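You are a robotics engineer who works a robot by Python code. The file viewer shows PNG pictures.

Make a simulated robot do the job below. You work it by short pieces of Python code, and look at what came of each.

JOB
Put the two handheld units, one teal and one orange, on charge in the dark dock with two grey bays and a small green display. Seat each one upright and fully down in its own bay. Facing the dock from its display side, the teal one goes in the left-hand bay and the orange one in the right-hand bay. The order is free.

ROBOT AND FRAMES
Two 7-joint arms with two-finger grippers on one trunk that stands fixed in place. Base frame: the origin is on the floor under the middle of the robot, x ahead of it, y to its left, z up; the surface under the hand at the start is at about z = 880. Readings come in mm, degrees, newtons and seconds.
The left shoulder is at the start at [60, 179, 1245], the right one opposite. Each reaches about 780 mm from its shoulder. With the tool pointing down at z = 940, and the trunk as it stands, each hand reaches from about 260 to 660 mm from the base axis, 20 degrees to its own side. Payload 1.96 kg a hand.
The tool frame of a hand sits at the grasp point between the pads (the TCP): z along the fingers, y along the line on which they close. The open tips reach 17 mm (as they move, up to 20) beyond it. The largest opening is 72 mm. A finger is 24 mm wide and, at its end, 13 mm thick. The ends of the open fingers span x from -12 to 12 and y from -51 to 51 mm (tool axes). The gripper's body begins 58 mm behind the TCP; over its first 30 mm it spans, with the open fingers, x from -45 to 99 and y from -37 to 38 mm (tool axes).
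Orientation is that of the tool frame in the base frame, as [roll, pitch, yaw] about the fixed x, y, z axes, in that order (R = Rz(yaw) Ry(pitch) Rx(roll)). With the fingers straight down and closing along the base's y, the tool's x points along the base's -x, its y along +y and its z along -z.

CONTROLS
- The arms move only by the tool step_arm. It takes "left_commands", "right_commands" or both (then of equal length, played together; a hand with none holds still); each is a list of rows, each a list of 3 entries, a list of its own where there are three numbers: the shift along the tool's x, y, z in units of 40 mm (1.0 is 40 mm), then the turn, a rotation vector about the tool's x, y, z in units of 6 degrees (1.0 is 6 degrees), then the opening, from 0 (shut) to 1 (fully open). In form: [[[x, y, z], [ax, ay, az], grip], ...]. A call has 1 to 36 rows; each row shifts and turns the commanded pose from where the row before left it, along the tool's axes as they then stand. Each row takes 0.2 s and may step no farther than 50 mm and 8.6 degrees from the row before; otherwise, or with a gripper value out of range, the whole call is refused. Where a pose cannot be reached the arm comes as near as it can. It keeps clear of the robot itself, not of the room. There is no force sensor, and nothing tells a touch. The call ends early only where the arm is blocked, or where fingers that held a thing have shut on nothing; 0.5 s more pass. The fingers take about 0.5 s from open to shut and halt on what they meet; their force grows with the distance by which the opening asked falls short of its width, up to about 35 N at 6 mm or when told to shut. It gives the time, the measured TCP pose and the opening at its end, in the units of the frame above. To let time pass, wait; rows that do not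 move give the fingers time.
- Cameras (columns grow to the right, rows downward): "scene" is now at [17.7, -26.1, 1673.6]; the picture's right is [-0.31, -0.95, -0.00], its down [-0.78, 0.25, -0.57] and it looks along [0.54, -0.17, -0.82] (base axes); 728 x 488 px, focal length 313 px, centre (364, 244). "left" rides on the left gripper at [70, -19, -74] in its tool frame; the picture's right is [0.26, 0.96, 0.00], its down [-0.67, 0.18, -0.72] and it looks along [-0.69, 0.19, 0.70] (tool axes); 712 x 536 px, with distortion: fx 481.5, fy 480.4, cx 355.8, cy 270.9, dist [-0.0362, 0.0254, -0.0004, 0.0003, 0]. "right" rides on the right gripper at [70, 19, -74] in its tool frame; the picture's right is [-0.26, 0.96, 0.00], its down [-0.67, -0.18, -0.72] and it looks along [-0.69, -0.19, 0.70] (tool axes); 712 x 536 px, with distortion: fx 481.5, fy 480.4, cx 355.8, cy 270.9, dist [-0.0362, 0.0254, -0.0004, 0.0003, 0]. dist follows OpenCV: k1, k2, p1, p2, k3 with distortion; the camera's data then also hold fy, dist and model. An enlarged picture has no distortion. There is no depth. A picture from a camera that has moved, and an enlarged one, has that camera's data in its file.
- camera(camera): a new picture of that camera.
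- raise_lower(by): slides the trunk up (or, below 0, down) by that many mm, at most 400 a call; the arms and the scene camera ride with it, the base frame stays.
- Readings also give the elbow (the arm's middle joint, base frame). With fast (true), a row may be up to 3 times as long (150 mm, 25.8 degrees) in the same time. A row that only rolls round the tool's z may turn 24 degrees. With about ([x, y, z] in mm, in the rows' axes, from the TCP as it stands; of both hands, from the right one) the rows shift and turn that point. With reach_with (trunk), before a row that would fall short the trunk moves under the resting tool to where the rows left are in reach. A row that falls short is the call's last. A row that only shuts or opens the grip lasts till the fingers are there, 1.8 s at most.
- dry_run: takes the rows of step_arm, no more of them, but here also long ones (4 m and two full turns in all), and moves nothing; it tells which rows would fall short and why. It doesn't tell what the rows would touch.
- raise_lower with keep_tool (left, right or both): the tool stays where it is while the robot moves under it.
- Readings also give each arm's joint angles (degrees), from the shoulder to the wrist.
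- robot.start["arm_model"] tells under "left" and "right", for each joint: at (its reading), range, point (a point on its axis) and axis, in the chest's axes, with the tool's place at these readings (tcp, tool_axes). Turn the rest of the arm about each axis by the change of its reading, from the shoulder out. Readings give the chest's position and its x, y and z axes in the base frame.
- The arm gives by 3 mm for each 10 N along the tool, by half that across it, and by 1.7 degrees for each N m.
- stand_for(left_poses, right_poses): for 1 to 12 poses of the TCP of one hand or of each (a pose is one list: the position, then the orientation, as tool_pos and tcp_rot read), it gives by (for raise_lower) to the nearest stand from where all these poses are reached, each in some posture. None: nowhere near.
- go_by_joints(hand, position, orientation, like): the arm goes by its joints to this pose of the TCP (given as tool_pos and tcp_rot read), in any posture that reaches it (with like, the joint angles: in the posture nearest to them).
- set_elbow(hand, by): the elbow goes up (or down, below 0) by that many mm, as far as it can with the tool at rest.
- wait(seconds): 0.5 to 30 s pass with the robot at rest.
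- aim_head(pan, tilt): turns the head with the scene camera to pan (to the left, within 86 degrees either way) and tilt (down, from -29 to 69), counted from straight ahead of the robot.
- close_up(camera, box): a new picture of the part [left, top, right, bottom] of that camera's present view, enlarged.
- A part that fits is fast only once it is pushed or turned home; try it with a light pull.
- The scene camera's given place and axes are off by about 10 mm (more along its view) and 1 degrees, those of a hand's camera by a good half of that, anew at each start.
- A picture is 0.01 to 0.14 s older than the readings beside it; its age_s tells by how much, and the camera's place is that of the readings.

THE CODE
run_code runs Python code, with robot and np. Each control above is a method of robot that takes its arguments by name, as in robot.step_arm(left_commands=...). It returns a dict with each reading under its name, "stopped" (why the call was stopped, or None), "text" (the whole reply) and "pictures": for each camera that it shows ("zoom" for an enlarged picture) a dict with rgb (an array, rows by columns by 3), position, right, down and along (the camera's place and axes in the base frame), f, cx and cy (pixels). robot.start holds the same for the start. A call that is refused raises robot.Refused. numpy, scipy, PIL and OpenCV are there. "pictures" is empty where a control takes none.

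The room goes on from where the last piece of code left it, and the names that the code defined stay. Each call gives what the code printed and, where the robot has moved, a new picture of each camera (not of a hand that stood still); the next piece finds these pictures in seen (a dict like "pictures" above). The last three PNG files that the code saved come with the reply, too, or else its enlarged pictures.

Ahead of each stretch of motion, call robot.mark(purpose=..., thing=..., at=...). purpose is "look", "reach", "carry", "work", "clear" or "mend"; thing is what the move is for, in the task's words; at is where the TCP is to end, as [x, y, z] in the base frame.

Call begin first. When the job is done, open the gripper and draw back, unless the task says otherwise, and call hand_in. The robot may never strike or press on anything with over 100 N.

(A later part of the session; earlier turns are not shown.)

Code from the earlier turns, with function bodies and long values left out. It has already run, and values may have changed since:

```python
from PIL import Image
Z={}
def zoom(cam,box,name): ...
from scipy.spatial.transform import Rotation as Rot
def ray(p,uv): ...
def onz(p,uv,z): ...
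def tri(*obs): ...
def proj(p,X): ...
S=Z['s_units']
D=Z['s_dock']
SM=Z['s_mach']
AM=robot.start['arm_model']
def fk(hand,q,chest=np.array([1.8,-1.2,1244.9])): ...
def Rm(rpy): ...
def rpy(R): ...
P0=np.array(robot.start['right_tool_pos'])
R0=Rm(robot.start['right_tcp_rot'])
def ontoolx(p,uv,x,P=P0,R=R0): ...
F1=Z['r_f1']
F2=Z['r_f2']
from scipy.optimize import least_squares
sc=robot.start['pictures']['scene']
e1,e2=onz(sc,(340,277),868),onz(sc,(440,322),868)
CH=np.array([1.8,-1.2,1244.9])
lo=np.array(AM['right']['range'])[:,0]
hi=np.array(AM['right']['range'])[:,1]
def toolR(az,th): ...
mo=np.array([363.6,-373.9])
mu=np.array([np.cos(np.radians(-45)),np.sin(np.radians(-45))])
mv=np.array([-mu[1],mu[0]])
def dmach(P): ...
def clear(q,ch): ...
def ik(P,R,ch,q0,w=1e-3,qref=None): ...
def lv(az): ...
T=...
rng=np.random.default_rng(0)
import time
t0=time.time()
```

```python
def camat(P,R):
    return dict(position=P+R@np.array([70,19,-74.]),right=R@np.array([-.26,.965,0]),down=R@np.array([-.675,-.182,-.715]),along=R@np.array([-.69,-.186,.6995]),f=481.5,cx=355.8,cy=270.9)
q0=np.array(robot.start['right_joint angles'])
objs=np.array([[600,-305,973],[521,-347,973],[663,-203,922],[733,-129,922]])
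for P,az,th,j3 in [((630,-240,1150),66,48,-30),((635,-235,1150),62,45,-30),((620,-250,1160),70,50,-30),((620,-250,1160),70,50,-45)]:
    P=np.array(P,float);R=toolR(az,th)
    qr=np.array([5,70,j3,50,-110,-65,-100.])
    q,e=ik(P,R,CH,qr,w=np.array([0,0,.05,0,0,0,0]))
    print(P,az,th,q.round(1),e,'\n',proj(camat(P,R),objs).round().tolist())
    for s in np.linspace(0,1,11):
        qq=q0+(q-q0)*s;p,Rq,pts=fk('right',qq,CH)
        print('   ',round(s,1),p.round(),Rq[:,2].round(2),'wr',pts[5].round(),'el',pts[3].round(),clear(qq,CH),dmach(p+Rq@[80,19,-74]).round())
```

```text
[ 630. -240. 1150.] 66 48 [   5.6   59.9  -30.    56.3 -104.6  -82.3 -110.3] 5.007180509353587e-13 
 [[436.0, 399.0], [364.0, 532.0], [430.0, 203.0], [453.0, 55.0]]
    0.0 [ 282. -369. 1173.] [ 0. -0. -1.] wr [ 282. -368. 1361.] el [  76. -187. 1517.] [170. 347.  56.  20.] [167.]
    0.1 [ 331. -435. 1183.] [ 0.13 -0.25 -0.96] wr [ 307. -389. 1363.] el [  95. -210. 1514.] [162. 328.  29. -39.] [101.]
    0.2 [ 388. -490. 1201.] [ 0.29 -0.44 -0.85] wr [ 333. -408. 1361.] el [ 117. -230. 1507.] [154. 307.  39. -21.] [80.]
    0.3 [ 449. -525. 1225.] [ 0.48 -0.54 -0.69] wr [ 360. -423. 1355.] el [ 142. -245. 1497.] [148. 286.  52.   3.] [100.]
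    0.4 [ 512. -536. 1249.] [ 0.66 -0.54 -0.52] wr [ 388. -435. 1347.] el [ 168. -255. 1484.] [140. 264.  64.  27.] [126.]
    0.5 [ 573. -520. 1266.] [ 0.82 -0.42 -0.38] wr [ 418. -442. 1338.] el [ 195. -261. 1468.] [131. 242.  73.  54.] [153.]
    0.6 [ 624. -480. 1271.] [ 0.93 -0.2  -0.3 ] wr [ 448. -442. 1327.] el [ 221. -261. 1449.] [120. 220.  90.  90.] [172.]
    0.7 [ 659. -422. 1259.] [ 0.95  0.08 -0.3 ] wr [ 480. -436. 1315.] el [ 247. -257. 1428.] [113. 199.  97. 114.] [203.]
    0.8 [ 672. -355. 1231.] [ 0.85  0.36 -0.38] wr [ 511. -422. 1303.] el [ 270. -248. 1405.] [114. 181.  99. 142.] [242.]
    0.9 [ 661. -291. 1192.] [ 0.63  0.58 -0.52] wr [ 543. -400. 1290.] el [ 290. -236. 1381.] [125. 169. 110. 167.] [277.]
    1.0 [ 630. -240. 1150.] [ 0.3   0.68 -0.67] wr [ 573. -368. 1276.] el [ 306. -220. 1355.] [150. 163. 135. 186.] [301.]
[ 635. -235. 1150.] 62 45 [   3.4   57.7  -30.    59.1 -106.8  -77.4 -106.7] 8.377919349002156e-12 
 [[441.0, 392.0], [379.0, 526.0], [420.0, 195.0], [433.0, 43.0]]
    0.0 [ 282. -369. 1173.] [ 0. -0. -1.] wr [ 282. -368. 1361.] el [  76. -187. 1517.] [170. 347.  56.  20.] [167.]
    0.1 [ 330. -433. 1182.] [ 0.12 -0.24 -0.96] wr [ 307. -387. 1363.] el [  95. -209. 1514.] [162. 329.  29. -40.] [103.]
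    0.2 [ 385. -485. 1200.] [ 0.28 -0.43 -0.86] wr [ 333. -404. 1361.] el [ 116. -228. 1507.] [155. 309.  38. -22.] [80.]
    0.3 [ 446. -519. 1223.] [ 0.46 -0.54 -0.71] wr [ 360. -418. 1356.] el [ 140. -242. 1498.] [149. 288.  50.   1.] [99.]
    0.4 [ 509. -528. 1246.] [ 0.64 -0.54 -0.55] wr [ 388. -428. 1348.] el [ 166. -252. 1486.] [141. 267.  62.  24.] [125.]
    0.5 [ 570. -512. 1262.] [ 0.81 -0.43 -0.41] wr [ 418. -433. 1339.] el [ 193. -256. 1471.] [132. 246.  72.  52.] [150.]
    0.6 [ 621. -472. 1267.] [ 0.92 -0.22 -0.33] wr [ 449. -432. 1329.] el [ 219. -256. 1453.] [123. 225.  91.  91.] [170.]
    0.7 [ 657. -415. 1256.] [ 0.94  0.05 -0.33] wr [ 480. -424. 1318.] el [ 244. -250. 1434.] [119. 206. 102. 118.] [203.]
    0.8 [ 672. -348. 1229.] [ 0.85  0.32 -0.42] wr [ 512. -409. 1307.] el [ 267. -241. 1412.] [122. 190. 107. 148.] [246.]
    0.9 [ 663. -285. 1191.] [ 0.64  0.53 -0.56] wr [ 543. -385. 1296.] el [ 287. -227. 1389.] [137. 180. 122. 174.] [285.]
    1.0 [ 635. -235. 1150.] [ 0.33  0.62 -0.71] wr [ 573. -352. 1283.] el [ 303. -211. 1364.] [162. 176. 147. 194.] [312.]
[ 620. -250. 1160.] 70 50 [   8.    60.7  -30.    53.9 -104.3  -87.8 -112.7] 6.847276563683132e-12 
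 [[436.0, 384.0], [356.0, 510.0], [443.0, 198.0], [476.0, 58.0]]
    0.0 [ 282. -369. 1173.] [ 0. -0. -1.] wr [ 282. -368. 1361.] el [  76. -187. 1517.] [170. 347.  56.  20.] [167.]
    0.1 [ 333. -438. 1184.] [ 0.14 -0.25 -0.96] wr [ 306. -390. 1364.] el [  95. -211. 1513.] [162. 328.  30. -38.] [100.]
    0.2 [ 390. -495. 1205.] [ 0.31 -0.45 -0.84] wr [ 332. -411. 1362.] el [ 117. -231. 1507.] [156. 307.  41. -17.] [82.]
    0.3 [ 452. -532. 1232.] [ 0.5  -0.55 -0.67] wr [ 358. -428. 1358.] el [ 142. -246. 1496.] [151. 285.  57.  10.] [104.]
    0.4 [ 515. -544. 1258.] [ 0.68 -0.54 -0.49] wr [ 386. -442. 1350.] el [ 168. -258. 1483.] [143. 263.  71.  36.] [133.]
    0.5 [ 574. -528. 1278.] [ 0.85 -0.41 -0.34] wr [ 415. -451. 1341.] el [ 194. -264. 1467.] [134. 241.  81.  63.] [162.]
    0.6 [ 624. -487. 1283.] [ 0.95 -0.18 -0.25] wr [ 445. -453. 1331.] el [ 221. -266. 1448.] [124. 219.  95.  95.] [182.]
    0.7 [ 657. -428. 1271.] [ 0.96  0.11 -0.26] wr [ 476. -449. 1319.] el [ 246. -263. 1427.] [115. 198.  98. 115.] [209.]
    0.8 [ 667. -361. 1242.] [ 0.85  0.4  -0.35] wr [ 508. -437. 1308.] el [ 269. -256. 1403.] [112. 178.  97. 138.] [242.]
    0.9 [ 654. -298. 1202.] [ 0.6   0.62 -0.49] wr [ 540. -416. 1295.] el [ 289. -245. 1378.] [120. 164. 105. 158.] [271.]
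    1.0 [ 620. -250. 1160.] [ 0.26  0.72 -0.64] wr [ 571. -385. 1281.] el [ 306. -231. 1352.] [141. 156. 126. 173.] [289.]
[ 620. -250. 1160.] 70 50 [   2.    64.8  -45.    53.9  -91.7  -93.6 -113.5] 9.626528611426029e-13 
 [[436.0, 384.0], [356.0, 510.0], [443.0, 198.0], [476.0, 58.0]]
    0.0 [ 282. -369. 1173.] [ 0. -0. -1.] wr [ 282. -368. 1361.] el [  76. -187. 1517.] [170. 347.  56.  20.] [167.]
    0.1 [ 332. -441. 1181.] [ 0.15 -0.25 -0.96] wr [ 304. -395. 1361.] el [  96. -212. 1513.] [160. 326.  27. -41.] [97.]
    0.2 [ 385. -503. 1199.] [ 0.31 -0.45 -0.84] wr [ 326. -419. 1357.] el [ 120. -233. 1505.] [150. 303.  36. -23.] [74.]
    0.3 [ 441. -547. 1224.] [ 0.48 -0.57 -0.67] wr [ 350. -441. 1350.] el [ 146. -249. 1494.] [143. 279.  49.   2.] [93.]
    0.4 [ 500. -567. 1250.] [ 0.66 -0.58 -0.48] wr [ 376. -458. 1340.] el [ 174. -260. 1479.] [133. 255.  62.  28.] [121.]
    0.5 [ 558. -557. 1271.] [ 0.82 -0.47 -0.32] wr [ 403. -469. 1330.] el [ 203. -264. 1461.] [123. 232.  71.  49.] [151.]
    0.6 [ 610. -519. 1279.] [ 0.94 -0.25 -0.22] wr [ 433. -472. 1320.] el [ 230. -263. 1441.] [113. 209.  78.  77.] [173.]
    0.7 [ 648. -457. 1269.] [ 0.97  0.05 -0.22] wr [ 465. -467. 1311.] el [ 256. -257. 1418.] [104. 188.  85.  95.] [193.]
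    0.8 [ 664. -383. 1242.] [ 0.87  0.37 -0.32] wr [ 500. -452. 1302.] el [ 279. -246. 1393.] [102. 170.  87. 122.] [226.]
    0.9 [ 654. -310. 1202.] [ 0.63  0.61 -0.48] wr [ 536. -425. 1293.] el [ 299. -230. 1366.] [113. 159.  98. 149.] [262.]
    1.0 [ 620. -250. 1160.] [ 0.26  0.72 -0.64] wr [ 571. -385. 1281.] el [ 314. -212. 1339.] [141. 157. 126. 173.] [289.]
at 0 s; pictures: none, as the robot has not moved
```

```python
from scipy.optimize import minimize
Pv=np.array([622,-250,1150.]);Rv=toolR(68,47)
qv,e=ik(Pv,Rv,CH,np.array([5,70,-35,50,-110,-65,-100.]),w=np.array([0,0,.05,0,0,0,0]));print(qv.round(1),e,proj(camat(Pv,Rv),objs).round().tolist())
def path(qa,n=7): return [q0+(qa-q0)*s for s in np.linspace(0,1,n)]+[qa+(qv-qa)*s for s in np.linspace(0,1,n)[1:]]
def cost(qa):
    Q=path(qa);F=[fk('right',q,CH) for q in Q]
    ln=sum(np.linalg.norm(F[i+1][0]-F[i][0]) for i in range(len(F)-1))
    rt=sum(np.degrees(Rot.from_matrix(F[i+1][1]@F[i][1].T).magnitude()) for i in range(len(F)-1))
    pen=sum(max(0,75-dmach(f[0])[0])**2 for f in F[1:])
    jl=np.linalg.norm(qa-q0)+np.linalg.norm(qv-qa)
    return ln+1.5*rt+pen+1.0*jl
s=minimize(cost,np.array([20,25,-10,100,-20,5,-70.]),method='L-BFGS-B',bounds=list(zip(lo+3,hi-3)),options=dict(maxiter=25))
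qa=s.x;print(qa.round(1),s.fun)
for qq in path(qa):
    p,Rq,pts=fk('right',qq,CH);print(p.round(),Rq[:,2].round(2),'wr',pts[5].round(),'el',pts[3].round(),clear(qq,CH),(p+Rq@[85,19,-74]).round())
print(robot.dry_run(right_commands=[[[-1,1,0],[0,0,0],1]]))
```

```text
[   4.6   61.2  -35.    55.7 -102.3  -86.2 -112.2] 1.2722251135539115e-11 [[433.0, 371.0], [357.0, 501.0], [433.0, 179.0], [462.0, 29.0]]
[  27.2   81.2   84.1   97.2   25.9  -89.1 -114.2] 1717.545895680935
[ 282. -369. 1173.] [ 0. -0. -1.] wr [ 282. -368. 1361.] el [  76. -187. 1517.] [170. 347.  56.  20.] [ 197. -349. 1247.]
[ 414. -325. 1136.] [ 0.3  -0.01 -0.95] wr [ 357. -322. 1315.] el [ 124. -229. 1505.] [122. 296.  21.  17.] [ 310. -341. 1180.]
[ 523. -232. 1124.] [ 0.6   0.11 -0.79] wr [ 410. -253. 1273.] el [ 173. -261. 1479.] [136. 249. 115. 130.] [ 420. -279. 1132.]
[ 595. -132. 1145.] [ 0.82  0.21 -0.53] wr [ 440. -172. 1244.] el [ 220. -280. 1442.] [189. 211. 185. 239.] [ 501. -190. 1115.]
[ 630.  -63. 1183.] [ 0.95  0.17 -0.28] wr [ 452.  -94. 1234.] el [ 261. -287. 1395.] [205. 186. 258. 315.] [ 543. -111. 1125.]
[ 639.  -44. 1206.] [ 0.98 -0.06 -0.18] wr [ 454.  -32. 1239.] el [ 293. -283. 1341.] [193. 158. 318. 350.] [ 550.  -65. 1138.]
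[ 623.  -59. 1193.] [ 0.88 -0.36 -0.31] wr [ 458.    8. 1251.] el [ 314. -270. 1283.] [188. 117. 349. 350.] [ 524.  -49. 1137.]
[ 657.  -97. 1186.] [ 0.91 -0.4   0.13] wr [ 486.  -22. 1162.] el [ 318. -256. 1288.] [177. 128. 323. 333.] [ 577. -119. 1107.]
[ 672. -113. 1196.] [ 0.85 -0.14  0.5 ] wr [ 512.  -86. 1101.] el [ 320. -246. 1294.] [161. 133. 274. 318.] [ 616. -181. 1123.]
[ 670. -111. 1198.] [0.72 0.32 0.62] wr [ 535. -171. 1082.] el [ 320. -238. 1303.] [145. 125. 216. 301.] [ 642. -217. 1166.]
[ 658. -118. 1179.] [0.55 0.75 0.37] wr [ 555. -259. 1109.] el [ 318. -231. 1315.] [130. 118. 167. 275.] [ 653. -228. 1210.]
[ 642. -161. 1152.] [ 0.39  0.91 -0.14] wr [ 568. -332. 1179.] el [ 315. -225. 1332.] [125. 130. 125. 233.] [ 651. -232. 1240.]
[ 622. -250. 1150.] [ 0.27  0.68 -0.68] wr [ 571. -378. 1278.] el [ 308. -219. 1351.] [144. 161. 129. 175.] [ 641. -254. 1263.]
{'stopped': None, 'text': 'every row is in reach', 'every row is in reach': '', 'pictures': {}}
at 0 s; pictures: scene
```

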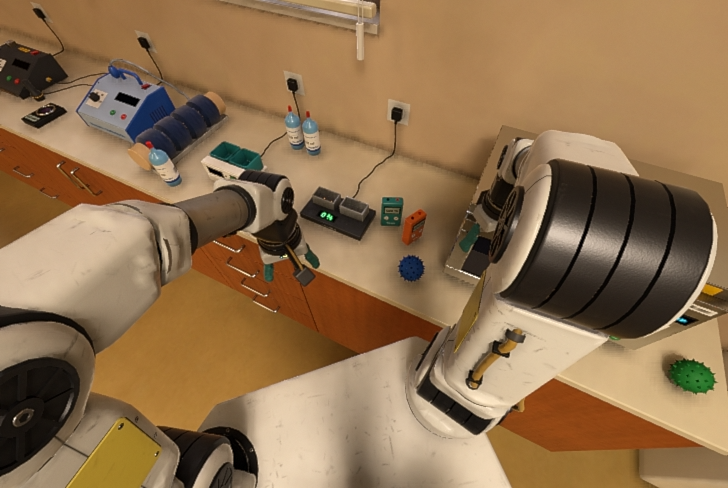

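```python
def cost(qa):
    Q=path(qa);F=[fk('right',q,CH) for q in Q]
    ln=sum(np.linalg.norm(F[i+1][0]-F[i][0])+np.linalg.norm(F[i+1][2][5]-F[i][2][5]) for i in range(len(F)-1))
    rt=sum(np.degrees(Rot.from_matrix(F[i+1][1]@F[i][1].T).magnitude()) for i in range(len(F)-1))
    pen=sum(max(0,95-dmach(f[0])[0])**2 for f in F[1:])
    jl=np.linalg.norm(qa-q0)+np.linalg.norm(qv-qa)
    return ln+1.5*rt+pen+4.0*jl
s=minimize(cost,np.array([20,25,-10,100,-20,5,-70.]),method='L-BFGS-B',bounds=list(zip(lo+3,hi-3)),options=dict(maxiter=30))
qa=s.x;print(qa.round(1),s.fun)
for qq in path(qa):
    p,Rq,pts=fk('right',qq,CH);print(p.round(),Rq[:,2].round(2),'wr',pts[5].round(),'el',pts[3].round(),clear(qq,CH),(p+Rq@[85,19,-74]).round())
```

```text
[  1.6  75.4  59.7  10.1  16.8  -0.3 -93. ] 3927.247846204847
[ 282. -369. 1173.] [ 0. -0. -1.] wr [ 282. -368. 1361.] el [  76. -187. 1517.] [170. 347.  56.  20.] [ 197. -349. 1247.]
[ 448. -345. 1208.] [ 0.3  -0.03 -0.95] wr [ 391. -339. 1388.] el [ 123. -224. 1506.] [186. 317.  73.  38.] [ 344. -358. 1254.]
[ 592. -261. 1260.] [ 0.59  0.11 -0.8 ] wr [ 481. -282. 1410.] el [ 177. -243. 1483.] [245. 292. 202. 202.] [ 489. -308. 1269.]
[ 691. -161. 1328.] [ 0.78  0.31 -0.54] wr [ 544. -220. 1429.] el [ 230. -244. 1448.] [284. 272. 299. 331.] [ 603. -228. 1299.]
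[ 751.  -94. 1395.] [ 0.88  0.42 -0.22] wr [ 585. -173. 1436.] el [ 277. -227. 1404.] [274. 242. 348. 422.] [ 682. -158. 1331.]
[ 791.  -84. 1428.] [0.93 0.35 0.05] wr [ 615. -150. 1418.] el [ 310. -196. 1353.] [255. 215. 367. 460.] [ 733. -128. 1340.]
[ 818. -125. 1398.] [0.98 0.12 0.17] wr [ 634. -147. 1367.] el [ 327. -156. 1297.] [236. 208. 352. 442.] [ 761. -140. 1300.]
[ 818. -130. 1398.] [0.96 0.01 0.26] wr [ 637. -133. 1348.] el [ 327. -165. 1301.] [240. 205. 354. 441.] [ 764. -191. 1318.]
[ 807. -119. 1402.] [0.89 0.11 0.43] wr [ 639. -140. 1320.] el [ 326. -175. 1306.] [236. 200. 339. 436.] [ 756. -213. 1360.]
[ 788.  -96. 1374.] [0.8  0.41 0.44] wr [ 638. -173. 1291.] el [ 324. -186. 1314.] [225. 194. 307. 419.] [ 742. -200. 1386.]
[ 759.  -95. 1303.] [0.69 0.7  0.18] wr [ 629. -227. 1269.] el [ 321. -197. 1324.] [209. 185. 257. 374.] [ 723. -182. 1368.]
[ 708. -148. 1213.] [ 0.53  0.8  -0.27] wr [ 608. -299. 1264.] el [ 315. -208. 1337.] [183. 172. 194. 293.] [ 693. -196. 1316.]
[ 622. -250. 1150.] [ 0.27  0.68 -0.68] wr [ 571. -378. 1278.] el [ 308. -219. 1351.] [144. 161. 129. 175.] [ 641. -254. 1263.]
at 0 s; pictures: none, as the robot has not moved
```

```python
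for qa in ([20,12,-5,112,-15,20,-65],[12,18,-12,105,-20,10,-70],[15,15,-8,108,-5,30,-70],[5,22,-18,98,-25,0,-75]):
    qa=np.array(qa,float);print(qa)
    for qq in path(qa):
        p,Rq,pts=fk('right',qq,CH);print('  ',p.round(),Rq[:,2].round(2),'wr',pts[5].round(),'el',pts[3].round(),clear(qq,CH),(p+Rq@[85,19,-74]).round())
```

```text
[ 20.  12.  -5. 112. -15.  20. -65.]
   [ 282. -369. 1173.] [ 0. -0. -1.] wr [ 282. -368. 1361.] el [  76. -187. 1517.] [170. 347.  56.  20.] [ 197. -349. 1247.]
   [ 313. -383. 1175.] [ 0.07 -0.09 -0.99] wr [ 300. -367. 1362.] el [  84. -196. 1516.] [167. 340.  41.  -4.] [ 221. -370. 1242.]
   [ 345. -394. 1179.] [ 0.14 -0.16 -0.98] wr [ 319. -364. 1362.] el [  94. -203. 1514.] [163. 332.  31. -33.] [ 249. -389. 1240.]
   [ 380. -402. 1184.] [ 0.23 -0.23 -0.95] wr [ 338. -359. 1362.] el [ 105. -209. 1512.] [160. 324.  28. -38.] [ 280. -406. 1239.]
   [ 416. -405. 1190.] [ 0.31 -0.28 -0.91] wr [ 357. -352. 1360.] el [ 117. -212. 1509.] [157. 317.  32. -27.] [ 314. -419. 1241.]
   [ 453. -404. 1198.] [ 0.4  -0.32 -0.86] wr [ 377. -343. 1359.] el [ 130. -213. 1506.] [156. 310.  44.  -1.] [ 351. -427. 1245.]
   [ 489. -397. 1207.] [ 0.5  -0.34 -0.8 ] wr [ 396. -332. 1357.] el [ 144. -212. 1502.] [158. 303.  62.  31.] [ 390. -430. 1252.]
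   [ 560. -436. 1243.] [ 0.71 -0.42 -0.56] wr [ 427. -357. 1348.] el [ 178. -222. 1487.] [150. 276.  87.  69.] [ 467. -482. 1290.]
   [ 622. -436. 1272.] [ 0.88 -0.31 -0.35] wr [ 456. -377. 1338.] el [ 211. -228. 1467.] [142. 248. 117. 117.] [ 543. -491. 1332.]
   [ 667. -399. 1279.] [ 0.97 -0.04 -0.25] wr [ 485. -391. 1325.] el [ 241. -230. 1443.] [135. 222. 120. 145.] [ 608. -457. 1358.]
   [ 684. -342. 1256.] [ 0.91  0.29 -0.3 ] wr [ 513. -397. 1312.] el [ 267. -229. 1415.] [131. 198. 116. 167.] [ 651. -391. 1353.]
   [ 668. -286. 1207.] [ 0.67  0.57 -0.48] wr [ 542. -393. 1296.] el [ 290. -225. 1384.] [133. 177. 118. 177.] [ 662. -316. 1317.]
   [ 622. -250. 1150.] [ 0.27  0.68 -0.68] wr [ 571. -378. 1278.] el [ 308. -219. 1351.] [144. 161. 129. 175.] [ 641. -254. 1263.]
[ 12.  18. -12. 105. -20.  10. -70.]
   [ 282. -369. 1173.] [ 0. -0. -1.] wr [ 282. -368. 1361.] el [  76. -187. 1517.] [170. 347.  56.  20.] [ 197. -349. 1247.]
   [ 321. -391. 1176.] [ 0.09 -0.11 -0.99] wr [ 304. -369. 1363.] el [  87. -200. 1515.] [165. 337.  37. -14.] [ 228. -378. 1241.]
   [ 363. -408. 1182.] [ 0.19 -0.21 -0.96] wr [ 328. -368. 1362.] el [ 101. -209. 1513.] [161. 326.  28. -40.] [ 264. -405. 1239.]
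   [ 408. -419. 1190.] [ 0.29 -0.29 -0.91] wr [ 352. -364. 1361.] el [ 118. -215. 1509.] [156. 315.  31. -32.] [ 306. -426. 1240.]
   [ 454. -423. 1200.] [ 0.41 -0.35 -0.84] wr [ 377. -357. 1358.] el [ 135. -217. 1504.] [154. 305.  41.  -9.] [ 351. -442. 1246.]
   [ 501. -418. 1213.] [ 0.52 -0.39 -0.76] wr [ 403. -345. 1356.] el [ 154. -216. 1499.] [155. 295.  61.  28.] [ 400. -449. 1257.]
   [ 548. -403. 1228.] [ 0.64 -0.39 -0.66] wr [ 428. -330. 1353.] el [ 172. -210. 1492.] [161. 287.  91.  73.] [ 451. -446. 1272.]
   [ 607. -421. 1261.] [ 0.81 -0.38 -0.44] wr [ 454. -350. 1345.] el [ 201. -215. 1476.] [155. 264. 118. 115.] [ 519. -474. 1313.]
   [ 654. -406. 1282.] [ 0.94 -0.21 -0.28] wr [ 478. -367. 1335.] el [ 228. -219. 1456.] [149. 241. 134. 146.] [ 582. -465. 1349.]
   [ 684. -367. 1280.] [ 0.97  0.07 -0.23] wr [ 502. -379. 1323.] el [ 253. -221. 1433.] [143. 218. 128. 169.] [ 632. -423. 1364.]
   [ 690. -317. 1250.] [ 0.88  0.36 -0.32] wr [ 525. -385. 1310.] el [ 275. -221. 1408.] [140. 197. 125. 183.] [ 661. -363. 1351.]
   [ 668. -274. 1202.] [ 0.64  0.59 -0.5 ] wr [ 548. -385. 1296.] el [ 293. -220. 1380.] [139. 178. 124. 184.] [ 663. -301. 1313.]
   [ 622. -250. 1150.] [ 0.27  0.68 -0.68] wr [ 571. -378. 1278.] el [ 308. -219. 1351.] [144. 161. 129. 175.] [ 641. -254. 1263.]
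[ 15.  15.  -8. 108.  -5.  30. -70.]
   [ 282. -369. 1173.] [ 0. -0. -1.] wr [ 282. -368. 1361.] el [  76. -187. 1517.] [170. 347.  56.  20.] [ 197. -349. 1247.]
   [ 315. -377. 1175.] [ 0.06 -0.05 -1.  ] wr [ 303. -367. 1363.] el [  86. -198. 1516.] [166. 338.  42.  -2.] [ 223. -367. 1243.]
   [ 349. -383. 1178.] [ 0.12 -0.1  -0.99] wr [ 325. -364. 1363.] el [  98. -206. 1514.] [163. 329.  31. -28.] [ 253. -382. 1240.]
   [ 383. -385. 1180.] [ 0.19 -0.14 -0.97] wr [ 348. -358. 1362.] el [ 112. -212. 1511.] [159. 320.  27. -40.] [ 286. -394. 1238.]
   [ 419. -384. 1183.] [ 0.25 -0.18 -0.95] wr [ 371. -350. 1361.] el [ 127. -214. 1507.] [158. 312.  32. -16.] [ 321. -403. 1238.]
   [ 455. -379. 1186.] [ 0.32 -0.22 -0.92] wr [ 394. -338. 1359.] el [ 143. -214. 1503.] [159. 303.  46.  12.] [ 358. -408. 1239.]
   [ 491. -370. 1191.] [ 0.39 -0.25 -0.89] wr [ 417. -323. 1357.] el [ 159. -210. 1497.] [165. 296.  67.  45.] [ 397. -408. 1243.]
   [ 563. -427. 1226.] [ 0.63 -0.43 -0.65] wr [ 445. -347. 1348.] el [ 191. -217. 1482.] [157. 271.  86.  67.] [ 472. -470. 1280.]
   [ 628. -437. 1263.] [ 0.84 -0.38 -0.4 ] wr [ 471. -366. 1337.] el [ 220. -222. 1462.] [149. 246. 119. 118.] [ 548. -487. 1327.]
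   [ 677. -403. 1279.] [ 0.96 -0.12 -0.25] wr [ 496. -380. 1325.] el [ 247. -224. 1438.] [142. 221. 127. 152.] [ 614. -455. 1359.]
   [ 696. -342. 1259.] [ 0.93  0.24 -0.28] wr [ 521. -388. 1312.] el [ 272. -224. 1412.] [138. 199. 123. 176.] [ 658. -387. 1357.]
   [ 676. -284. 1209.] [ 0.69  0.55 -0.47] wr [ 546. -387. 1296.] el [ 292. -222. 1382.] [138. 178. 123. 184.] [ 666. -312. 1319.]
   [ 622. -250. 1150.] [ 0.27  0.68 -0.68] wr [ 571. -378. 1278.] el [ 308. -219. 1351.] [144. 161. 129. 175.] [ 641. -254. 1263.]
[  5.  22. -18.  98. -25.   0. -75.]
   [ 282. -369. 1173.] [ 0. -0. -1.] wr [ 282. -368. 1361.] el [  76. -187. 1517.] [170. 347.  56.  20.] [ 197. -349. 1247.]
   [ 330. -398. 1180.] [ 0.11 -0.14 -0.98] wr [ 308. -372. 1365.] el [  90. -202. 1515.] [166. 335.  35. -25.] [ 235. -387. 1242.]
   [ 382. -421. 1190.] [ 0.24 -0.26 -0.93] wr [ 336. -372. 1366.] el [ 107. -212. 1512.] [162. 323.  34. -32.] [ 280. -420. 1243.]
   [ 436. -434. 1205.] [ 0.38 -0.35 -0.86] wr [ 366. -367. 1366.] el [ 127. -218. 1507.] [160. 310.  43. -16.] [ 332. -446. 1250.]
   [ 493. -435. 1224.] [ 0.52 -0.41 -0.75] wr [ 396. -358. 1365.] el [ 148. -218. 1500.] [161. 299.  63.  21.] [ 389. -461. 1265.]
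   [ 550. -422. 1247.] [ 0.66 -0.42 -0.62] wr [ 426. -343. 1364.] el [ 170. -212. 1492.] [168. 290.  96.  73.] [ 450. -462. 1287.]
   [ 604. -392. 1273.] [ 0.79 -0.38 -0.48] wr [ 455. -322. 1363.] el [ 191. -201. 1484.] [182. 284. 142. 137.] [ 512. -444. 1315.]
   [ 649. -392. 1297.] [ 0.91 -0.28 -0.3 ] wr [ 477. -339. 1353.] el [ 216. -204. 1467.] [175. 263. 159. 165.] [ 567. -451. 1352.]
   [ 681. -369. 1304.] [ 0.98 -0.08 -0.2 ] wr [ 498. -354. 1342.] el [ 240. -208. 1448.] [167. 242. 152. 185.] [ 616. -429. 1376.]
   [ 698. -332. 1288.] [ 0.96  0.18 -0.22] wr [ 517. -366. 1329.] el [ 261. -211. 1427.] [160. 221. 145. 198.] [ 651. -386. 1377.]
   [ 693. -292. 1251.] [ 0.84  0.43 -0.34] wr [ 536. -374. 1314.] el [ 280. -214. 1403.] [153. 200. 138. 200.] [ 668. -335. 1355.]
   [ 667. -263. 1201.] [ 0.6   0.61 -0.51] wr [ 554. -378. 1298.] el [ 295. -216. 1378.] [147. 180. 132. 192.] [ 664. -287. 1313.]
   [ 622. -250. 1150.] [ 0.27  0.68 -0.68] wr [ 571. -378. 1278.] el [ 308. -219. 1351.] [144. 161. 129. 175.] [ 641. -254. 1263.]
at 0 s; pictures: none, as the robot has not moved
```

```python
from scipy.spatial.transform import Slerp
ST={'P':P0.copy(),'R':R0.copy(),'q':q0.copy(),'ch':CH.copy()}
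def upd(r,show=True):
    ST['P']=np.array(r['right_tool_pos']);ST['R']=Rm(r['right_tcp_rot'])
    if 'right_joint angles' in r: ST['q']=np.array(r['right_joint angles'])
    if 'chest position' in r: ST['ch']=np.array(r['chest position'])
    ST['gap']=r.get('right_finger_gap')
    if show: print(r['text'])
def rows_from(poses,grips,P=None,R=None):
    P=ST['P'] if P is None else P;R=ST['R'] if R is None else R;rows=[]
    if np.isscalar(grips): grips=[grips]*len(poses)
    for (p,r),g in zip(poses,grips):
        rows.append([(R.T@(p-P)/40).tolist(),(np.degrees(Rot.from_matrix(R.T@r).as_rotvec())/6).tolist(),float(g)]);P,R=p,r
    return rows
def curve(ctrl,Ra,Rb,n,ease=True,r0=0,r1=1):
    from math import comb
    ctrl=np.array(ctrl,float);k=len(ctrl)-1;sl=Slerp([0,1],Rot.from_matrix([Ra,Rb]));out=[]
    for i in range(1,n+1):
        t=i/n
        if ease: t=0.5*t+0.5*(3*t*t-2*t**3)
        out.append((sum(comb(k,j)*t**j*(1-t)**(k-j)*ctrl[j] for j in range(k+1)),sl(np.clip((t-r0)/(r1-r0),0,1)).as_matrix()))
    return out
def rowmax(rows): return max(np.linalg.norm(r[0])*40 for r in rows),max(np.linalg.norm(r[1])*6 for r in rows)
qa=np.array([14,16,6,106,0,20,-80.]);Pa,Ra,_=fk('right',qa,CH);print(Pa,rpy(Ra))
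ps=curve([P0,[310,-250,1205],Pa],R0,Ra,10)
for p,r in ps: print(p.round(),min(dmach(p+r@[x,y,17])[0] for x in(-12,12) for y in (-51,51)).round())
rows=rows_from(ps,1);print(rowmax(rows),robot.dry_run(right_commands=rows)['text'])
for qq in path(qa)[6:]:
    p,Rq,pts=fk('right',qq,CH);print('  ',p.round(),Rq[:,2].round(2),'wr',pts[5].round(),'el',pts[3].round(),clear(qq,CH),(p+Rq@[85,19,-74]).round())
for n,(P,R) in T.items(): print(n,robot.stand_for(right_poses=[list(P)+list(rpy(R))])['text'])
```

```text
[ 563.0187707  -250.40028329 1211.93111007] [-142.51572204    7.7556308  -106.15668033]
[ 286. -354. 1176.] 30.0
[ 295. -335. 1182.] 39.0
[ 311. -315. 1187.] 43.0
[ 335. -296. 1193.] 48.0
[ 366. -280. 1199.] 62.0
[ 404. -267. 1203.] 99.0
[ 447. -258. 1207.] 143.0
[ 491. -253. 1209.] 165.0
[ 532. -251. 1211.] 188.0
[ 563. -250. 1212.] 209.0
(np.float64(44.253576908650665), np.float64(9.8621938239095)) every row is in reach
   [ 563. -250. 1212.] [ 0.61 -0.07 -0.79] wr [ 447. -238. 1360.] el [ 166. -201. 1496.] [215. 307. 172. 173.] [ 480. -321. 1247.]
   [ 627. -314. 1244.] [ 0.81 -0.21 -0.55] wr [ 475. -275. 1347.] el [ 197. -209. 1479.] [195. 278. 175. 178.] [ 546. -383. 1285.]
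   [ 674. -340. 1276.] [ 0.94 -0.16 -0.3 ] wr [ 498. -310. 1333.] el [ 225. -215. 1459.] [178. 250. 163. 190.] [ 601. -409. 1330.]
   [ 702. -328. 1287.] [ 0.98  0.06 -0.16] wr [ 517. -339. 1318.] el [ 251. -219. 1436.] [163. 224. 148. 204.] [ 643. -393. 1360.]
   [ 706. -293. 1264.] [ 0.91  0.36 -0.21] wr [ 535. -362. 1304.] el [ 274. -220. 1410.] [150. 200. 135. 209.] [ 667. -347. 1358.]
   [ 678. -261. 1211.] [ 0.67  0.61 -0.43] wr [ 552. -375. 1292.] el [ 293. -220. 1381.] [144. 179. 129. 199.] [ 667. -293. 1320.]
   [ 622. -250. 1150.] [ 0.27  0.68 -0.68] wr [ 571. -378. 1278.] el [ 308. -219. 1351.] [144. 161. 129. 175.] [ 641. -254. 1263.]
teal by: -100.0
bayL by: None
orange by: -100.0
bayR by: None
at 0 s; pictures: scene
```

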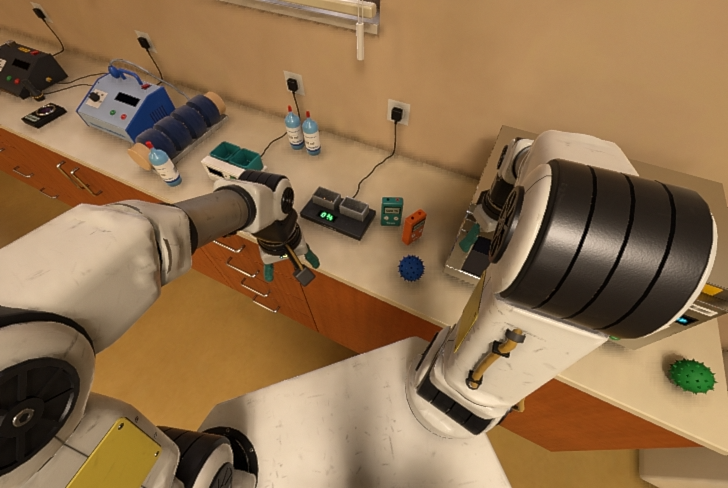

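```python
def sf(P,R): return robot.stand_for(right_poses=[list(map(float,P))+list(map(float,rpy(R)))])['text']
t0=time.time()
for n,c,az in [('bayL',[730,-129.5,995],47),('bayR',[662,-203,992],47),('teal',[600.7,-305.5,965],70),('orange',[521.4,-347.5,962],113)]:
    for th in (20,30,40,50,60,75):
        P=np.array(c)-15*lv(az);R=toolR(az,th)
        w=P-R[:,2]*188
        print(n,th,round(np.linalg.norm(w[:2]-[61,-179])),round(w[2]),sf(P,R),'|',robot.dry_run(right_commands=rows_from([(Pa,Ra),(P,R)],1))['text'],round(time.time()-t0))
```

```text
bayL 20 615 1172 by: None | right hand would fall short: row 2 (row 2: joint 6, 7 at its end (1 is at the shoulder); short by 73.0 mm and 39.0 degrees; no clear posture reaches the last pose from here; it does with the tool turned by [2.0, -29.0, -7.0] degrees about the base axes; with reach_with the robot looks for a place from which the rows are in reach) 1
bayL 30 595 1158 by: None | right hand would fall short: row 2 (row 2: joint 6, 7 at its end (1 is at the shoulder); short by 68.0 mm and 35.0 degrees; no clear posture reaches the last pose from here; it does with the tool turned by [3.0, -28.0, -11.0] degrees about the base axes; with reach_with the robot looks for a place from which the rows are in reach) 2
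bayL 40 579 1139 by: None | right hand would fall short: row 2 (row 2: joint 7 at its end (1 is at the shoulder); short by 66.0 mm and 34.0 degrees; another posture of the arm reaches the last pose; with reach_with the robot looks for a place from which the rows are in reach) 3
bayL 50 565 1116 by: None | every row is in reach 4
bayL 60 554 1089 by: -100.0 | every row is in reach 4
bayL 75 543 1044 by: -200.0 | every row is in reach 5
bayR 20 553 1169 by: -100.0 | right hand would fall short: row 2 (row 2: joint 6, 7 at its end (1 is at the shoulder); short by 57.0 mm and 36.0 degrees; another posture of the arm reaches the last pose; with reach_with the robot looks for a place from which the rows are in reach) 6
bayR 30 537 1155 by: -100.0 | right hand would fall short: row 2 (row 2: joint 6, 7 at its end (1 is at the shoulder); short by 54.0 mm and 34.0 degrees; another posture of the arm reaches the last pose; with reach_with the robot looks for a place from which the rows are in reach) 8
bayR 40 523 1136 by: -100.0 | right hand would fall short: row 2 (row 2: joint 7 at its end (1 is at the shoulder); short by 57.0 mm and 35.0 degrees; another posture of the arm reaches the last pose; with reach_with the robot looks for a place from which the rows are in reach) 9
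bayR 50 512 1113 by: -100.0 | every row is in reach 10
bayR 60 504 1086 by: -100.0 | every row is in reach 10
bayR 75 496 1041 by: -200.0 | every row is in reach 10
teal 20 551 1142 by: -100.0 | right hand would fall short: row 2 (row 2: joint 6, 7 at its end (1 is at the shoulder); short by 103.0 mm and 69.0 degrees; another posture of the arm reaches the last pose; with reach_with the robot looks for a place from which the rows are in reach) 11
teal 30 552 1128 by: -100.0 | right hand would fall short: row 2 (row 2: joint 6, 7 at its end (1 is at the shoulder); short by 104.0 mm and 68.0 degrees; another posture of the arm reaches the last pose; with reach_with the robot looks for a place from which the rows are in reach) 13
teal 40 555 1109 by: -100.0 | right hand would fall short: row 2 (row 2: joint 6, 7 at its end (1 is at the shoulder); short by 106.0 mm and 68.0 degrees; another posture of the arm reaches the last pose; with reach_with the robot looks for a place from which the rows are in reach) 14
teal 50 558 1086 by: None | every row is in reach 15
teal 60 562 1059 by: None | every row is in reach 16
teal 75 566 1014 by: None | right hand would fall short: row 2 (row 2: the arm is stretched; short by 17.0 mm and 10.0 degrees; the last pose is in reach with the trunk moved by -100.0 mm; with reach_with the robot looks for a place from which the rows are in reach) 17
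orange 20 548 1139 by: -100.0 | right hand would fall short: row 2 (row 2: joint 6 at its end (1 is at the shoulder); short by 88.0 mm and 47.0 degrees; another posture of the arm reaches the last pose; with reach_with the robot looks for a place from which the rows are in reach) 18
orange 30 570 1125 by: None | right hand would fall short: row 2 (row 2: joint 6 at its end (1 is at the shoulder); short by 131.0 mm and 72.0 degrees; another posture of the arm reaches the last pose; with reach_with the robot looks for a place from which the rows are in reach) 19
orange 40 591 1106 by: None | right hand would fall short: row 2 (row 2: joint 6 at its end (1 is at the shoulder); short by 159.0 mm and 90.0 degrees; no clear posture reaches the last pose from here; it does with the tool turned by [-13.0, -23.0, -14.0] degrees about the base axes; with reach_with the robot looks for a place from which the rows are in reach) 20
orange 50 610 1083 by: None | right hand would fall short: row 2 (row 2: joint 6 at its end (1 is at the shoulder); short by 179.0 mm and 104.0 degrees; no clear posture reaches the last pose from here; it does with the tool turned by [-14.0, -21.0, -16.0] degrees about the base axes; with reach_with the robot looks for a place from which the rows are in reach) 22
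orange 60 625 1056 by: None | right hand would fall short: row 2 (row 2: joint 6 at its end (1 is at the shoulder); short by 194.0 mm and 115.0 degrees; no clear posture reaches the last pose from here; with reach_with the robot looks for a place from which the rows are in reach) 23
orange 75 641 1011 by: None | right hand would fall short: row 2 (row 2: joint 6 at its end (1 is at the shoulder); short by 207.0 mm and 129.0 degrees; no clear posture reaches the last pose from here; with reach_with the robot looks for a place from which the rows are in reach) 24
at 0 s; pictures: scene
```

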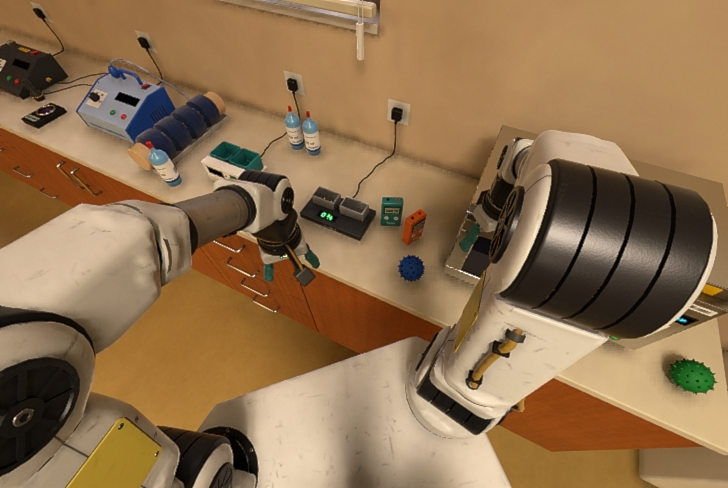

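```python
from scipy.spatial.transform import RotationSpline
from scipy.interpolate import CubicSpline,PchipInterpolator
def resample(fp,fr,dmax=42,amax=8.0,ease=True):
    t=np.linspace(0,1,400);P=np.array([fp(x) for x in t]);R=Rot.from_matrix([fr(x) for x in t])
    c=np.maximum(np.linalg.norm(np.diff(P,axis=0),axis=1)/dmax,np.degrees((R[1:]*R[:-1].inv()).magnitude())/amax)+1e-9
    s=np.r_[0,np.cumsum(c)];n=int(np.ceil(s[-1]+(0.9 if ease else 0)))
    w=np.ones(n)
    if ease and n>2: w[0]=w[-1]=0.55
    tt=np.interp(np.cumsum(w)/w.sum()*s[-1],s,t)
    return [(fp(x),fr(x)) for x in tt]
def bez(ctrl):
    from math import comb
    ctrl=np.array(ctrl,float);k=len(ctrl)-1
    return lambda t:sum(comb(k,j)*t**j*(1-t)**(k-j)*ctrl[j] for j in range(k+1))
Pv=np.array([618,-262,1140.]);Rv=toolR(68,50)
rs=RotationSpline([0,0.42,1],Rot.from_matrix([R0,Ra,Rv]))
fp=bez([P0,[310,-215,1215],[560,-245,1230],[610,-255,1200],Pv])
ps=resample(fp,lambda t:rs(t).as_matrix(),amax=8.4)
for p,r in ps: print(p.round(),r[:,2].round(2),(p-188*r[:,2]).round(),(p+r@[85,19,-74]).round(),min(dmach(p+r@[x,y,17])[0] for x in(-12,12) for y in (-51,51)).round())
rows=rows_from(ps,1);print(len(rows),rowmax(rows))
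print(robot.dry_run(right_commands=rows_from(ps+[T['teal']],1))['text'])
for dz in (0,25):
  for n in ('teal','orange'):
    for j3 in (-40,-20,0,20,40):
        q,e=ik(*T[n],CH+[0,0,dz],np.array([15,70,j3,50,-130,-65,-110.]),w=np.array([0,0,.05,0,0,0,0]));print(dz,n,q.round(),round(e,1),clear(q,CH+[0,0,dz]))
```

```text
[ 285. -354. 1176.] [ 0.03 -0.03 -1.  ] [ 279. -350. 1364.] [ 197. -340. 1247.] 31.0
[ 295. -331. 1183.] [ 0.09 -0.07 -0.99] [ 278. -319. 1370.] [ 202. -324. 1249.] 42.0
[ 310. -311. 1190.] [ 0.16 -0.1  -0.98] [ 280. -293. 1374.] [ 213. -313. 1249.] 47.0
[ 329. -294. 1195.] [ 0.23 -0.12 -0.97] [ 285. -272. 1377.] [ 229. -306. 1250.] 53.0
[ 349. -281. 1200.] [ 0.3  -0.13 -0.94] [ 293. -257. 1378.] [ 248. -303. 1249.] 59.0
[ 371. -271. 1204.] [ 0.37 -0.13 -0.92] [ 302. -246. 1377.] [ 271. -303. 1249.] 77.0
[ 394. -263. 1207.] [ 0.44 -0.13 -0.89] [ 311. -239. 1374.] [ 296. -306. 1248.] 101.0
[ 416. -258. 1209.] [ 0.5  -0.11 -0.86] [ 321. -236. 1370.] [ 321. -310. 1247.] 126.0
[ 437. -254. 1210.] [ 0.56 -0.09 -0.82] [ 331. -236. 1365.] [ 347. -315. 1246.] 138.0
[ 456. -252. 1211.] [ 0.61 -0.07 -0.79] [ 341. -239. 1359.] [ 373. -321. 1246.] 142.0
[ 474. -250. 1210.] [ 0.66 -0.03 -0.75] [ 350. -243. 1352.] [ 398. -328. 1246.] 148.0
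[ 491. -249. 1210.] [ 0.7   0.   -0.72] [ 360. -250. 1345.] [ 423. -333. 1246.] 156.0
[ 506. -249. 1209.] [ 0.73  0.05 -0.68] [ 369. -258. 1337.] [ 447. -338. 1247.] 164.0
[ 520. -249. 1207.] [ 0.75  0.1  -0.65] [ 378. -267. 1329.] [ 470. -342. 1249.] 173.0
[ 533. -249. 1205.] [ 0.77  0.15 -0.62] [ 388. -277. 1322.] [ 492. -346. 1251.] 182.0
[ 544. -249. 1203.] [ 0.78  0.2  -0.59] [ 398. -288. 1314.] [ 513. -347. 1253.] 191.0
[ 555. -250. 1201.] [ 0.78  0.26 -0.57] [ 408. -299. 1307.] [ 533. -348. 1255.] 200.0
[ 565. -251. 1198.] [ 0.77  0.32 -0.55] [ 419. -311. 1300.] [ 551. -347. 1257.] 209.0
[ 573. -252. 1194.] [ 0.76  0.38 -0.53] [ 431. -323. 1294.] [ 568. -345. 1260.] 218.0
[ 581. -253. 1191.] [ 0.74  0.43 -0.52] [ 443. -334. 1288.] [ 583. -342. 1262.] 224.0
[ 588. -254. 1187.] [ 0.71  0.49 -0.51] [ 455. -345. 1283.] [ 597. -338. 1264.] 231.0
[ 594. -255. 1183.] [ 0.67  0.54 -0.51] [ 468. -356. 1279.] [ 609. -332. 1266.] 237.0
[ 600. -256. 1178.] [ 0.63  0.58 -0.51] [ 481. -365. 1275.] [ 619. -326. 1267.] 244.0
[ 604. -257. 1173.] [ 0.59  0.62 -0.52] [ 494. -374. 1271.] [ 627. -318. 1267.] 250.0
[ 608. -258. 1168.] [ 0.54  0.65 -0.53] [ 507. -381. 1269.] [ 632. -310. 1267.] 257.0
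[ 611. -259. 1163.] [ 0.48  0.68 -0.55] [ 521. -387. 1266.] [ 636. -302. 1266.] 263.0
[ 614. -260. 1157.] [ 0.43  0.7  -0.57] [ 533. -391. 1264.] [ 638. -293. 1263.] 259.0
[ 616. -261. 1151.] [ 0.37  0.71 -0.6 ] [ 546. -394. 1263.] [ 638. -284. 1260.] 253.0
[ 617. -262. 1144.] [ 0.32  0.71 -0.63] [ 558. -395. 1262.] [ 637. -276. 1256.] 247.0
[ 618. -262. 1140.] [ 0.29  0.71 -0.64] [ 564. -396. 1261.] [ 635. -271. 1253.] 244.0
30 (np.float64(26.613083149045615), np.float64(8.295903478931539))
right hand would fall short: row 24, 25, 26, 27, 28, 29, 30, 31 (row 24: joint 6, 7 at its end (1 is at the shoulder); short by 9.0 mm and 10.0 degrees; another posture of the arm reaches the last pose; with reach_with the robot looks for a place from which the rows are in reach)
0 teal [  13.   88.  -40.   40.  -96.  -82. -123.] 0.0 [ 48.  36.  43. 112.]
0 teal [  20.   84.  -20.   40. -117.  -75. -121.] 0.0 [ 36.  24.  43. 112.]
0 teal [  27.   82.   -0.   40. -137.  -70. -117.] 0.0 [ 21.  10.  43. 112.]
0 teal [  35.   84.   20.   40. -159.  -67. -111.] 0.0 [  4.  -6.  43. 112.]
0 teal [  36.   84.   24.   40. -163.  -66. -110.] 0.0 [  1.  -8.  43. 112.]
0 orange [   6.   78.  -40.   56. -126.  -77. -160.] 0.0 [70. 81. 56. 69.]
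0 orange [  15.   73.  -20.   56. -147.  -71. -153.] 0.0 [61. 69. 56. 69.]
0 orange [  23.   71.   -4.   56. -163.  -68. -146.] 0.0 [51. 58. 56. 69.]
0 orange [  23.   71.   -4.   56. -163.  -68. -146.] 0.0 [51. 58. 56. 69.]
0 orange [  23.   71.   -4.   56. -163.  -68. -146.] 0.0 [51. 58. 55. 69.]
25 teal [  15.   93.  -40.   34.  -96.  -80. -122.] 0.0 [ 44.  31.  43. 112.]
25 teal [  21.   89.  -20.   34. -116.  -75. -120.] 0.0 [ 33.  21.  43. 112.]
25 teal [  27.   88.   -0.   34. -137.  -70. -117.] 0.0 [ 21.   8.  43. 112.]
25 teal [  34.   89.   20.   34. -159.  -68. -111.] 0.0 [  6.  -5.  43. 112.]
25 teal [  35.   90.   23.   34. -163.  -67. -111.] 0.0 [  3.  -8.  43. 112.]
25 orange [   7.   82.  -40.   53. -125.  -76. -160.] 0.0 [69. 81. 56. 69.]
25 orange [  16.   77.  -20.   53. -146.  -70. -153.] 0.0 [61. 71. 56. 69.]
25 orange [  23.   75.   -4.   53. -163.  -67. -147.] 0.0 [52. 61. 56. 69.]
25 orange [  23.   75.   -4.   53. -163.  -67. -147.] 0.0 [52. 61. 56. 69.]
25 orange [  23.   75.   -4.   53. -163.  -67. -147.] 0.0 [52. 61. 55. 69.]
at 0 s; pictures: scene
```

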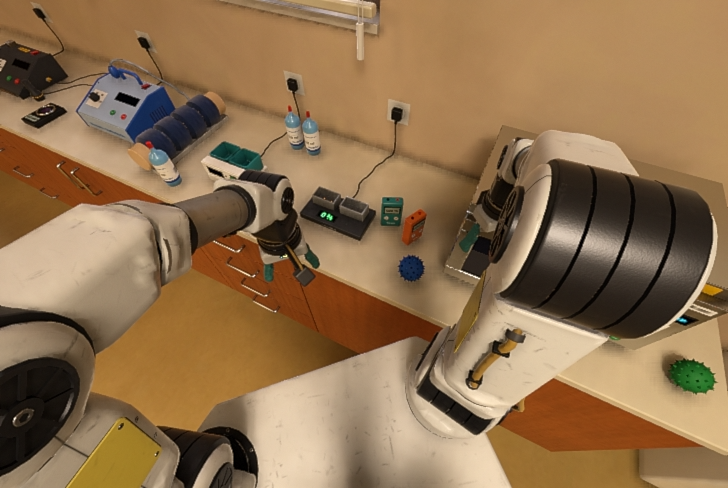

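```python
Pa=np.array([505,-235,1205.])
sl=Slerp([0,1],Rot.from_matrix([R0,Ra]))
ps=resample(bez([P0,[305,-245,1205],Pa]),lambda t:sl(t**1.25).as_matrix(),amax=8.4)
rows=rows_from(ps,1);print(len(rows),rowmax(rows),[min(dmach(p+r@[x,y,17])[0] for x in(-12,12) for y in (-51,51)).round() for p,r in ps])
d=robot.dry_run(right_commands=rows)['text'];print(d)
assert d.startswith('every')
robot.mark(purpose='reach',thing='teal handheld unit',at=[596,-320,965])
r=robot.step_arm(right_commands=rows);upd(r)
print(r['pictures'].keys())
Pv=np.array([620,-255,1145.]);Rv=toolR(68,48)
qv,e=ik(Pv,Rv,ST['ch'],np.array([5,70,-40,50,-110,-65,-100.]),w=np.array([0,0,.05,0,0,0,0]));print(qv.round(1),e,proj(camat(Pv,Rv),objs).round().tolist())
for s_ in np.linspace(0,1,9):
    qq=ST['q']+(qv-ST['q'])*s_
    p,Rq,pts=fk('right',qq,ST['ch']);print('  ',p.round(),Rq[:,2].round(2),'wr',pts[5].round(),'el',pts[3].round(),clear(qq,ST['ch']),(p+Rq@[85,19,-74]).round())
```

```text
11 (np.float64(31.310127308478815), np.float64(7.9449475287365985)) [np.float64(34.0), np.float64(46.0), np.float64(51.0), np.float64(59.0), np.float64(67.0), np.float64(86.0), np.float64(111.0), np.float64(139.0), np.float64(160.0), np.float64(172.0), np.float64(181.0)]
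every row is in reach
time_s: 3.5
left_tool_pos: [340.4, 5.7, 1171.3]
left_tcp_rot: [179.9, -0.1, -179.9]
left_finger_gap: 71.9
left_joint angles: [-26.7, 3.8, 5.1, 121.4, -0.4, 54.9, 32.0]
left_elbow: [105.3, 153.9, 1513.7]
right_tool_pos: [504.9, -233.8, 1207.0]
right_tcp_rot: [-142.5, 7.7, -106.3]
right_finger_gap: 72.1
right_joint angles: [32.4, 5.2, 25.9, 121.2, -6.4, 15.9, -72.8]
right_elbow: [113.5, -194.6, 1511.3]
right joints allow a turn about the tool's z of: [260.0, -150.0]
trunk travel left (down, up): [-790.0, 200.0]
chest position: [2.1, -0.8, 1244.9]
chest axes: [[1.0, 0.0, -0.001], [0.0, 1.0, 0.0005], [0.001, -0.0005, 1.0]]
head pan, tilt: [-18.0, 55.4]
dict_keys([])
[   3.3   63.3  -40.    56.   -97.   -88.7 -113.8] 2.383919307653307e-13 [[432.0, 369.0], [354.0, 502.0], [433.0, 175.0], [462.0, 25.0]]
   [ 505. -234. 1209.] [ 0.62 -0.07 -0.78] wr [ 389. -221. 1356.] el [ 116. -195. 1511.] [213. 336. 151. 149.] [ 421. -304. 1244.]
   [ 565. -283. 1237.] [ 0.78 -0.13 -0.61] wr [ 418. -258. 1352.] el [ 145. -212. 1502.] [190. 308. 154. 155.] [ 483. -356. 1269.]
   [ 612. -323. 1261.] [ 0.9  -0.15 -0.42] wr [ 444. -295. 1340.] el [ 175. -225. 1488.] [168. 279. 152. 161.] [ 534. -398. 1297.]
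   [ 647. -346. 1278.] [ 0.96 -0.08 -0.26] wr [ 466. -330. 1326.] el [ 204. -234. 1470.] [150. 250. 135. 166.] [ 576. -422. 1324.]
   [ 671. -348. 1281.] [ 0.99  0.07 -0.16] wr [ 486. -360. 1310.] el [ 231. -238. 1449.] [134. 224. 119. 170.] [ 611. -422. 1343.]
   [ 683. -331. 1267.] [ 0.95  0.27 -0.16] wr [ 504. -382. 1297.] el [ 256. -237. 1426.] [121. 200. 106. 173.] [ 637. -398. 1348.]
   [ 679. -303. 1236.] [ 0.83  0.49 -0.27] wr [ 523. -396. 1286.] el [ 278. -233. 1400.] [115. 179. 100. 174.] [ 653. -356. 1334.]
   [ 657. -274. 1192.] [ 0.6   0.65 -0.46] wr [ 544. -397. 1278.] el [ 297. -225. 1372.] [119. 164. 104. 172.] [ 653. -307. 1301.]
   [ 620. -255. 1145.] [ 0.28  0.69 -0.67] wr [ 568. -385. 1271.] el [ 312. -215. 1343.] [134. 155. 119. 168.] [ 638. -260. 1258.]
at 4 s; pictures: scene, right
```

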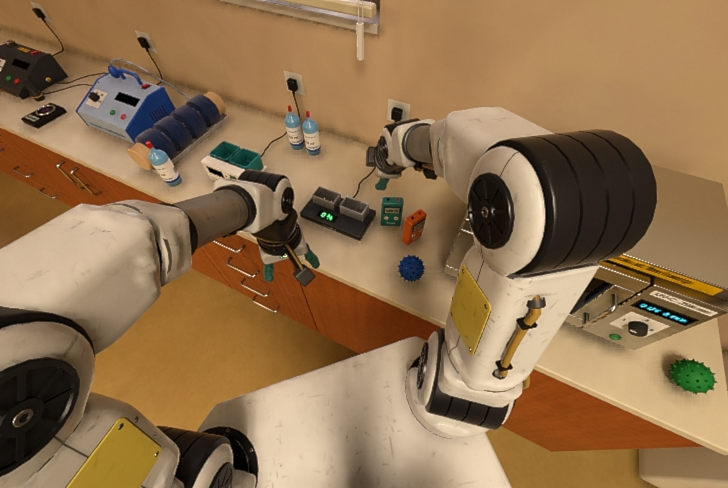

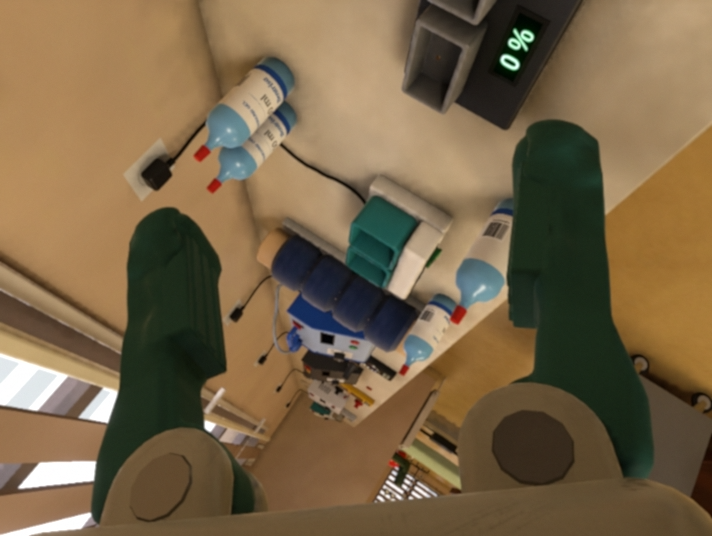

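```python
for k in ('r_units','r_mach','r_f1','r_f2'): Z[k]['P']=P0;Z[k]['R']=R0
_zoom=zoom
def zoom(cam,box,name):
    r=robot.close_up(camera=cam,box=box)
    z=dict(r['pictures']['zoom']);z['P']=ST['P'].copy();z['R']=ST['R'].copy();Z[name]=z
    Image.fromarray(z['rgb']).save(name+'.png');return z
zoom('right',[385,0,595,150],'r1_dock')
zoom('scene',[430,190,520,290],'s1_mach')
r=robot.go_by_joints(hand='right',position=Pv.tolist(),orientation=rpy(Rv).tolist(),like=qv.tolist());upd(r)
```

```text
time_s: 6.2
left_tool_pos: [340.7, 5.2, 1171.2]
left_tcp_rot: [179.9, -0.1, -179.9]
left_finger_gap: 71.9
left_joint angles: [-26.7, 3.6, 5.1, 121.5, -0.4, 54.9, 32.1]
left_elbow: [104.7, 155.7, 1513.2]
right_tool_pos: [620.8, -256.9, 1144.9]
right_tcp_rot: [179.9, -48.1, 68.1]
right_finger_gap: 72.1
right_joint angles: [3.3, 62.7, -39.8, 56.4, -97.4, -88.7, -114.1]
right_elbow: [308.3, -211.4, 1347.5]
trunk travel left (down, up): [-790.0, 200.0]
chest position: [2.4, -1.3, 1244.1]
chest axes: [[1.0, 0.0, -0.002], [0.0, 1.0, 0.0008], [0.002, -0.0008, 1.0]]
head pan, tilt: [-18.0, 55.4]
at 6 s; pictures: scene, right, r1_dock.png, s1_mach.png
```

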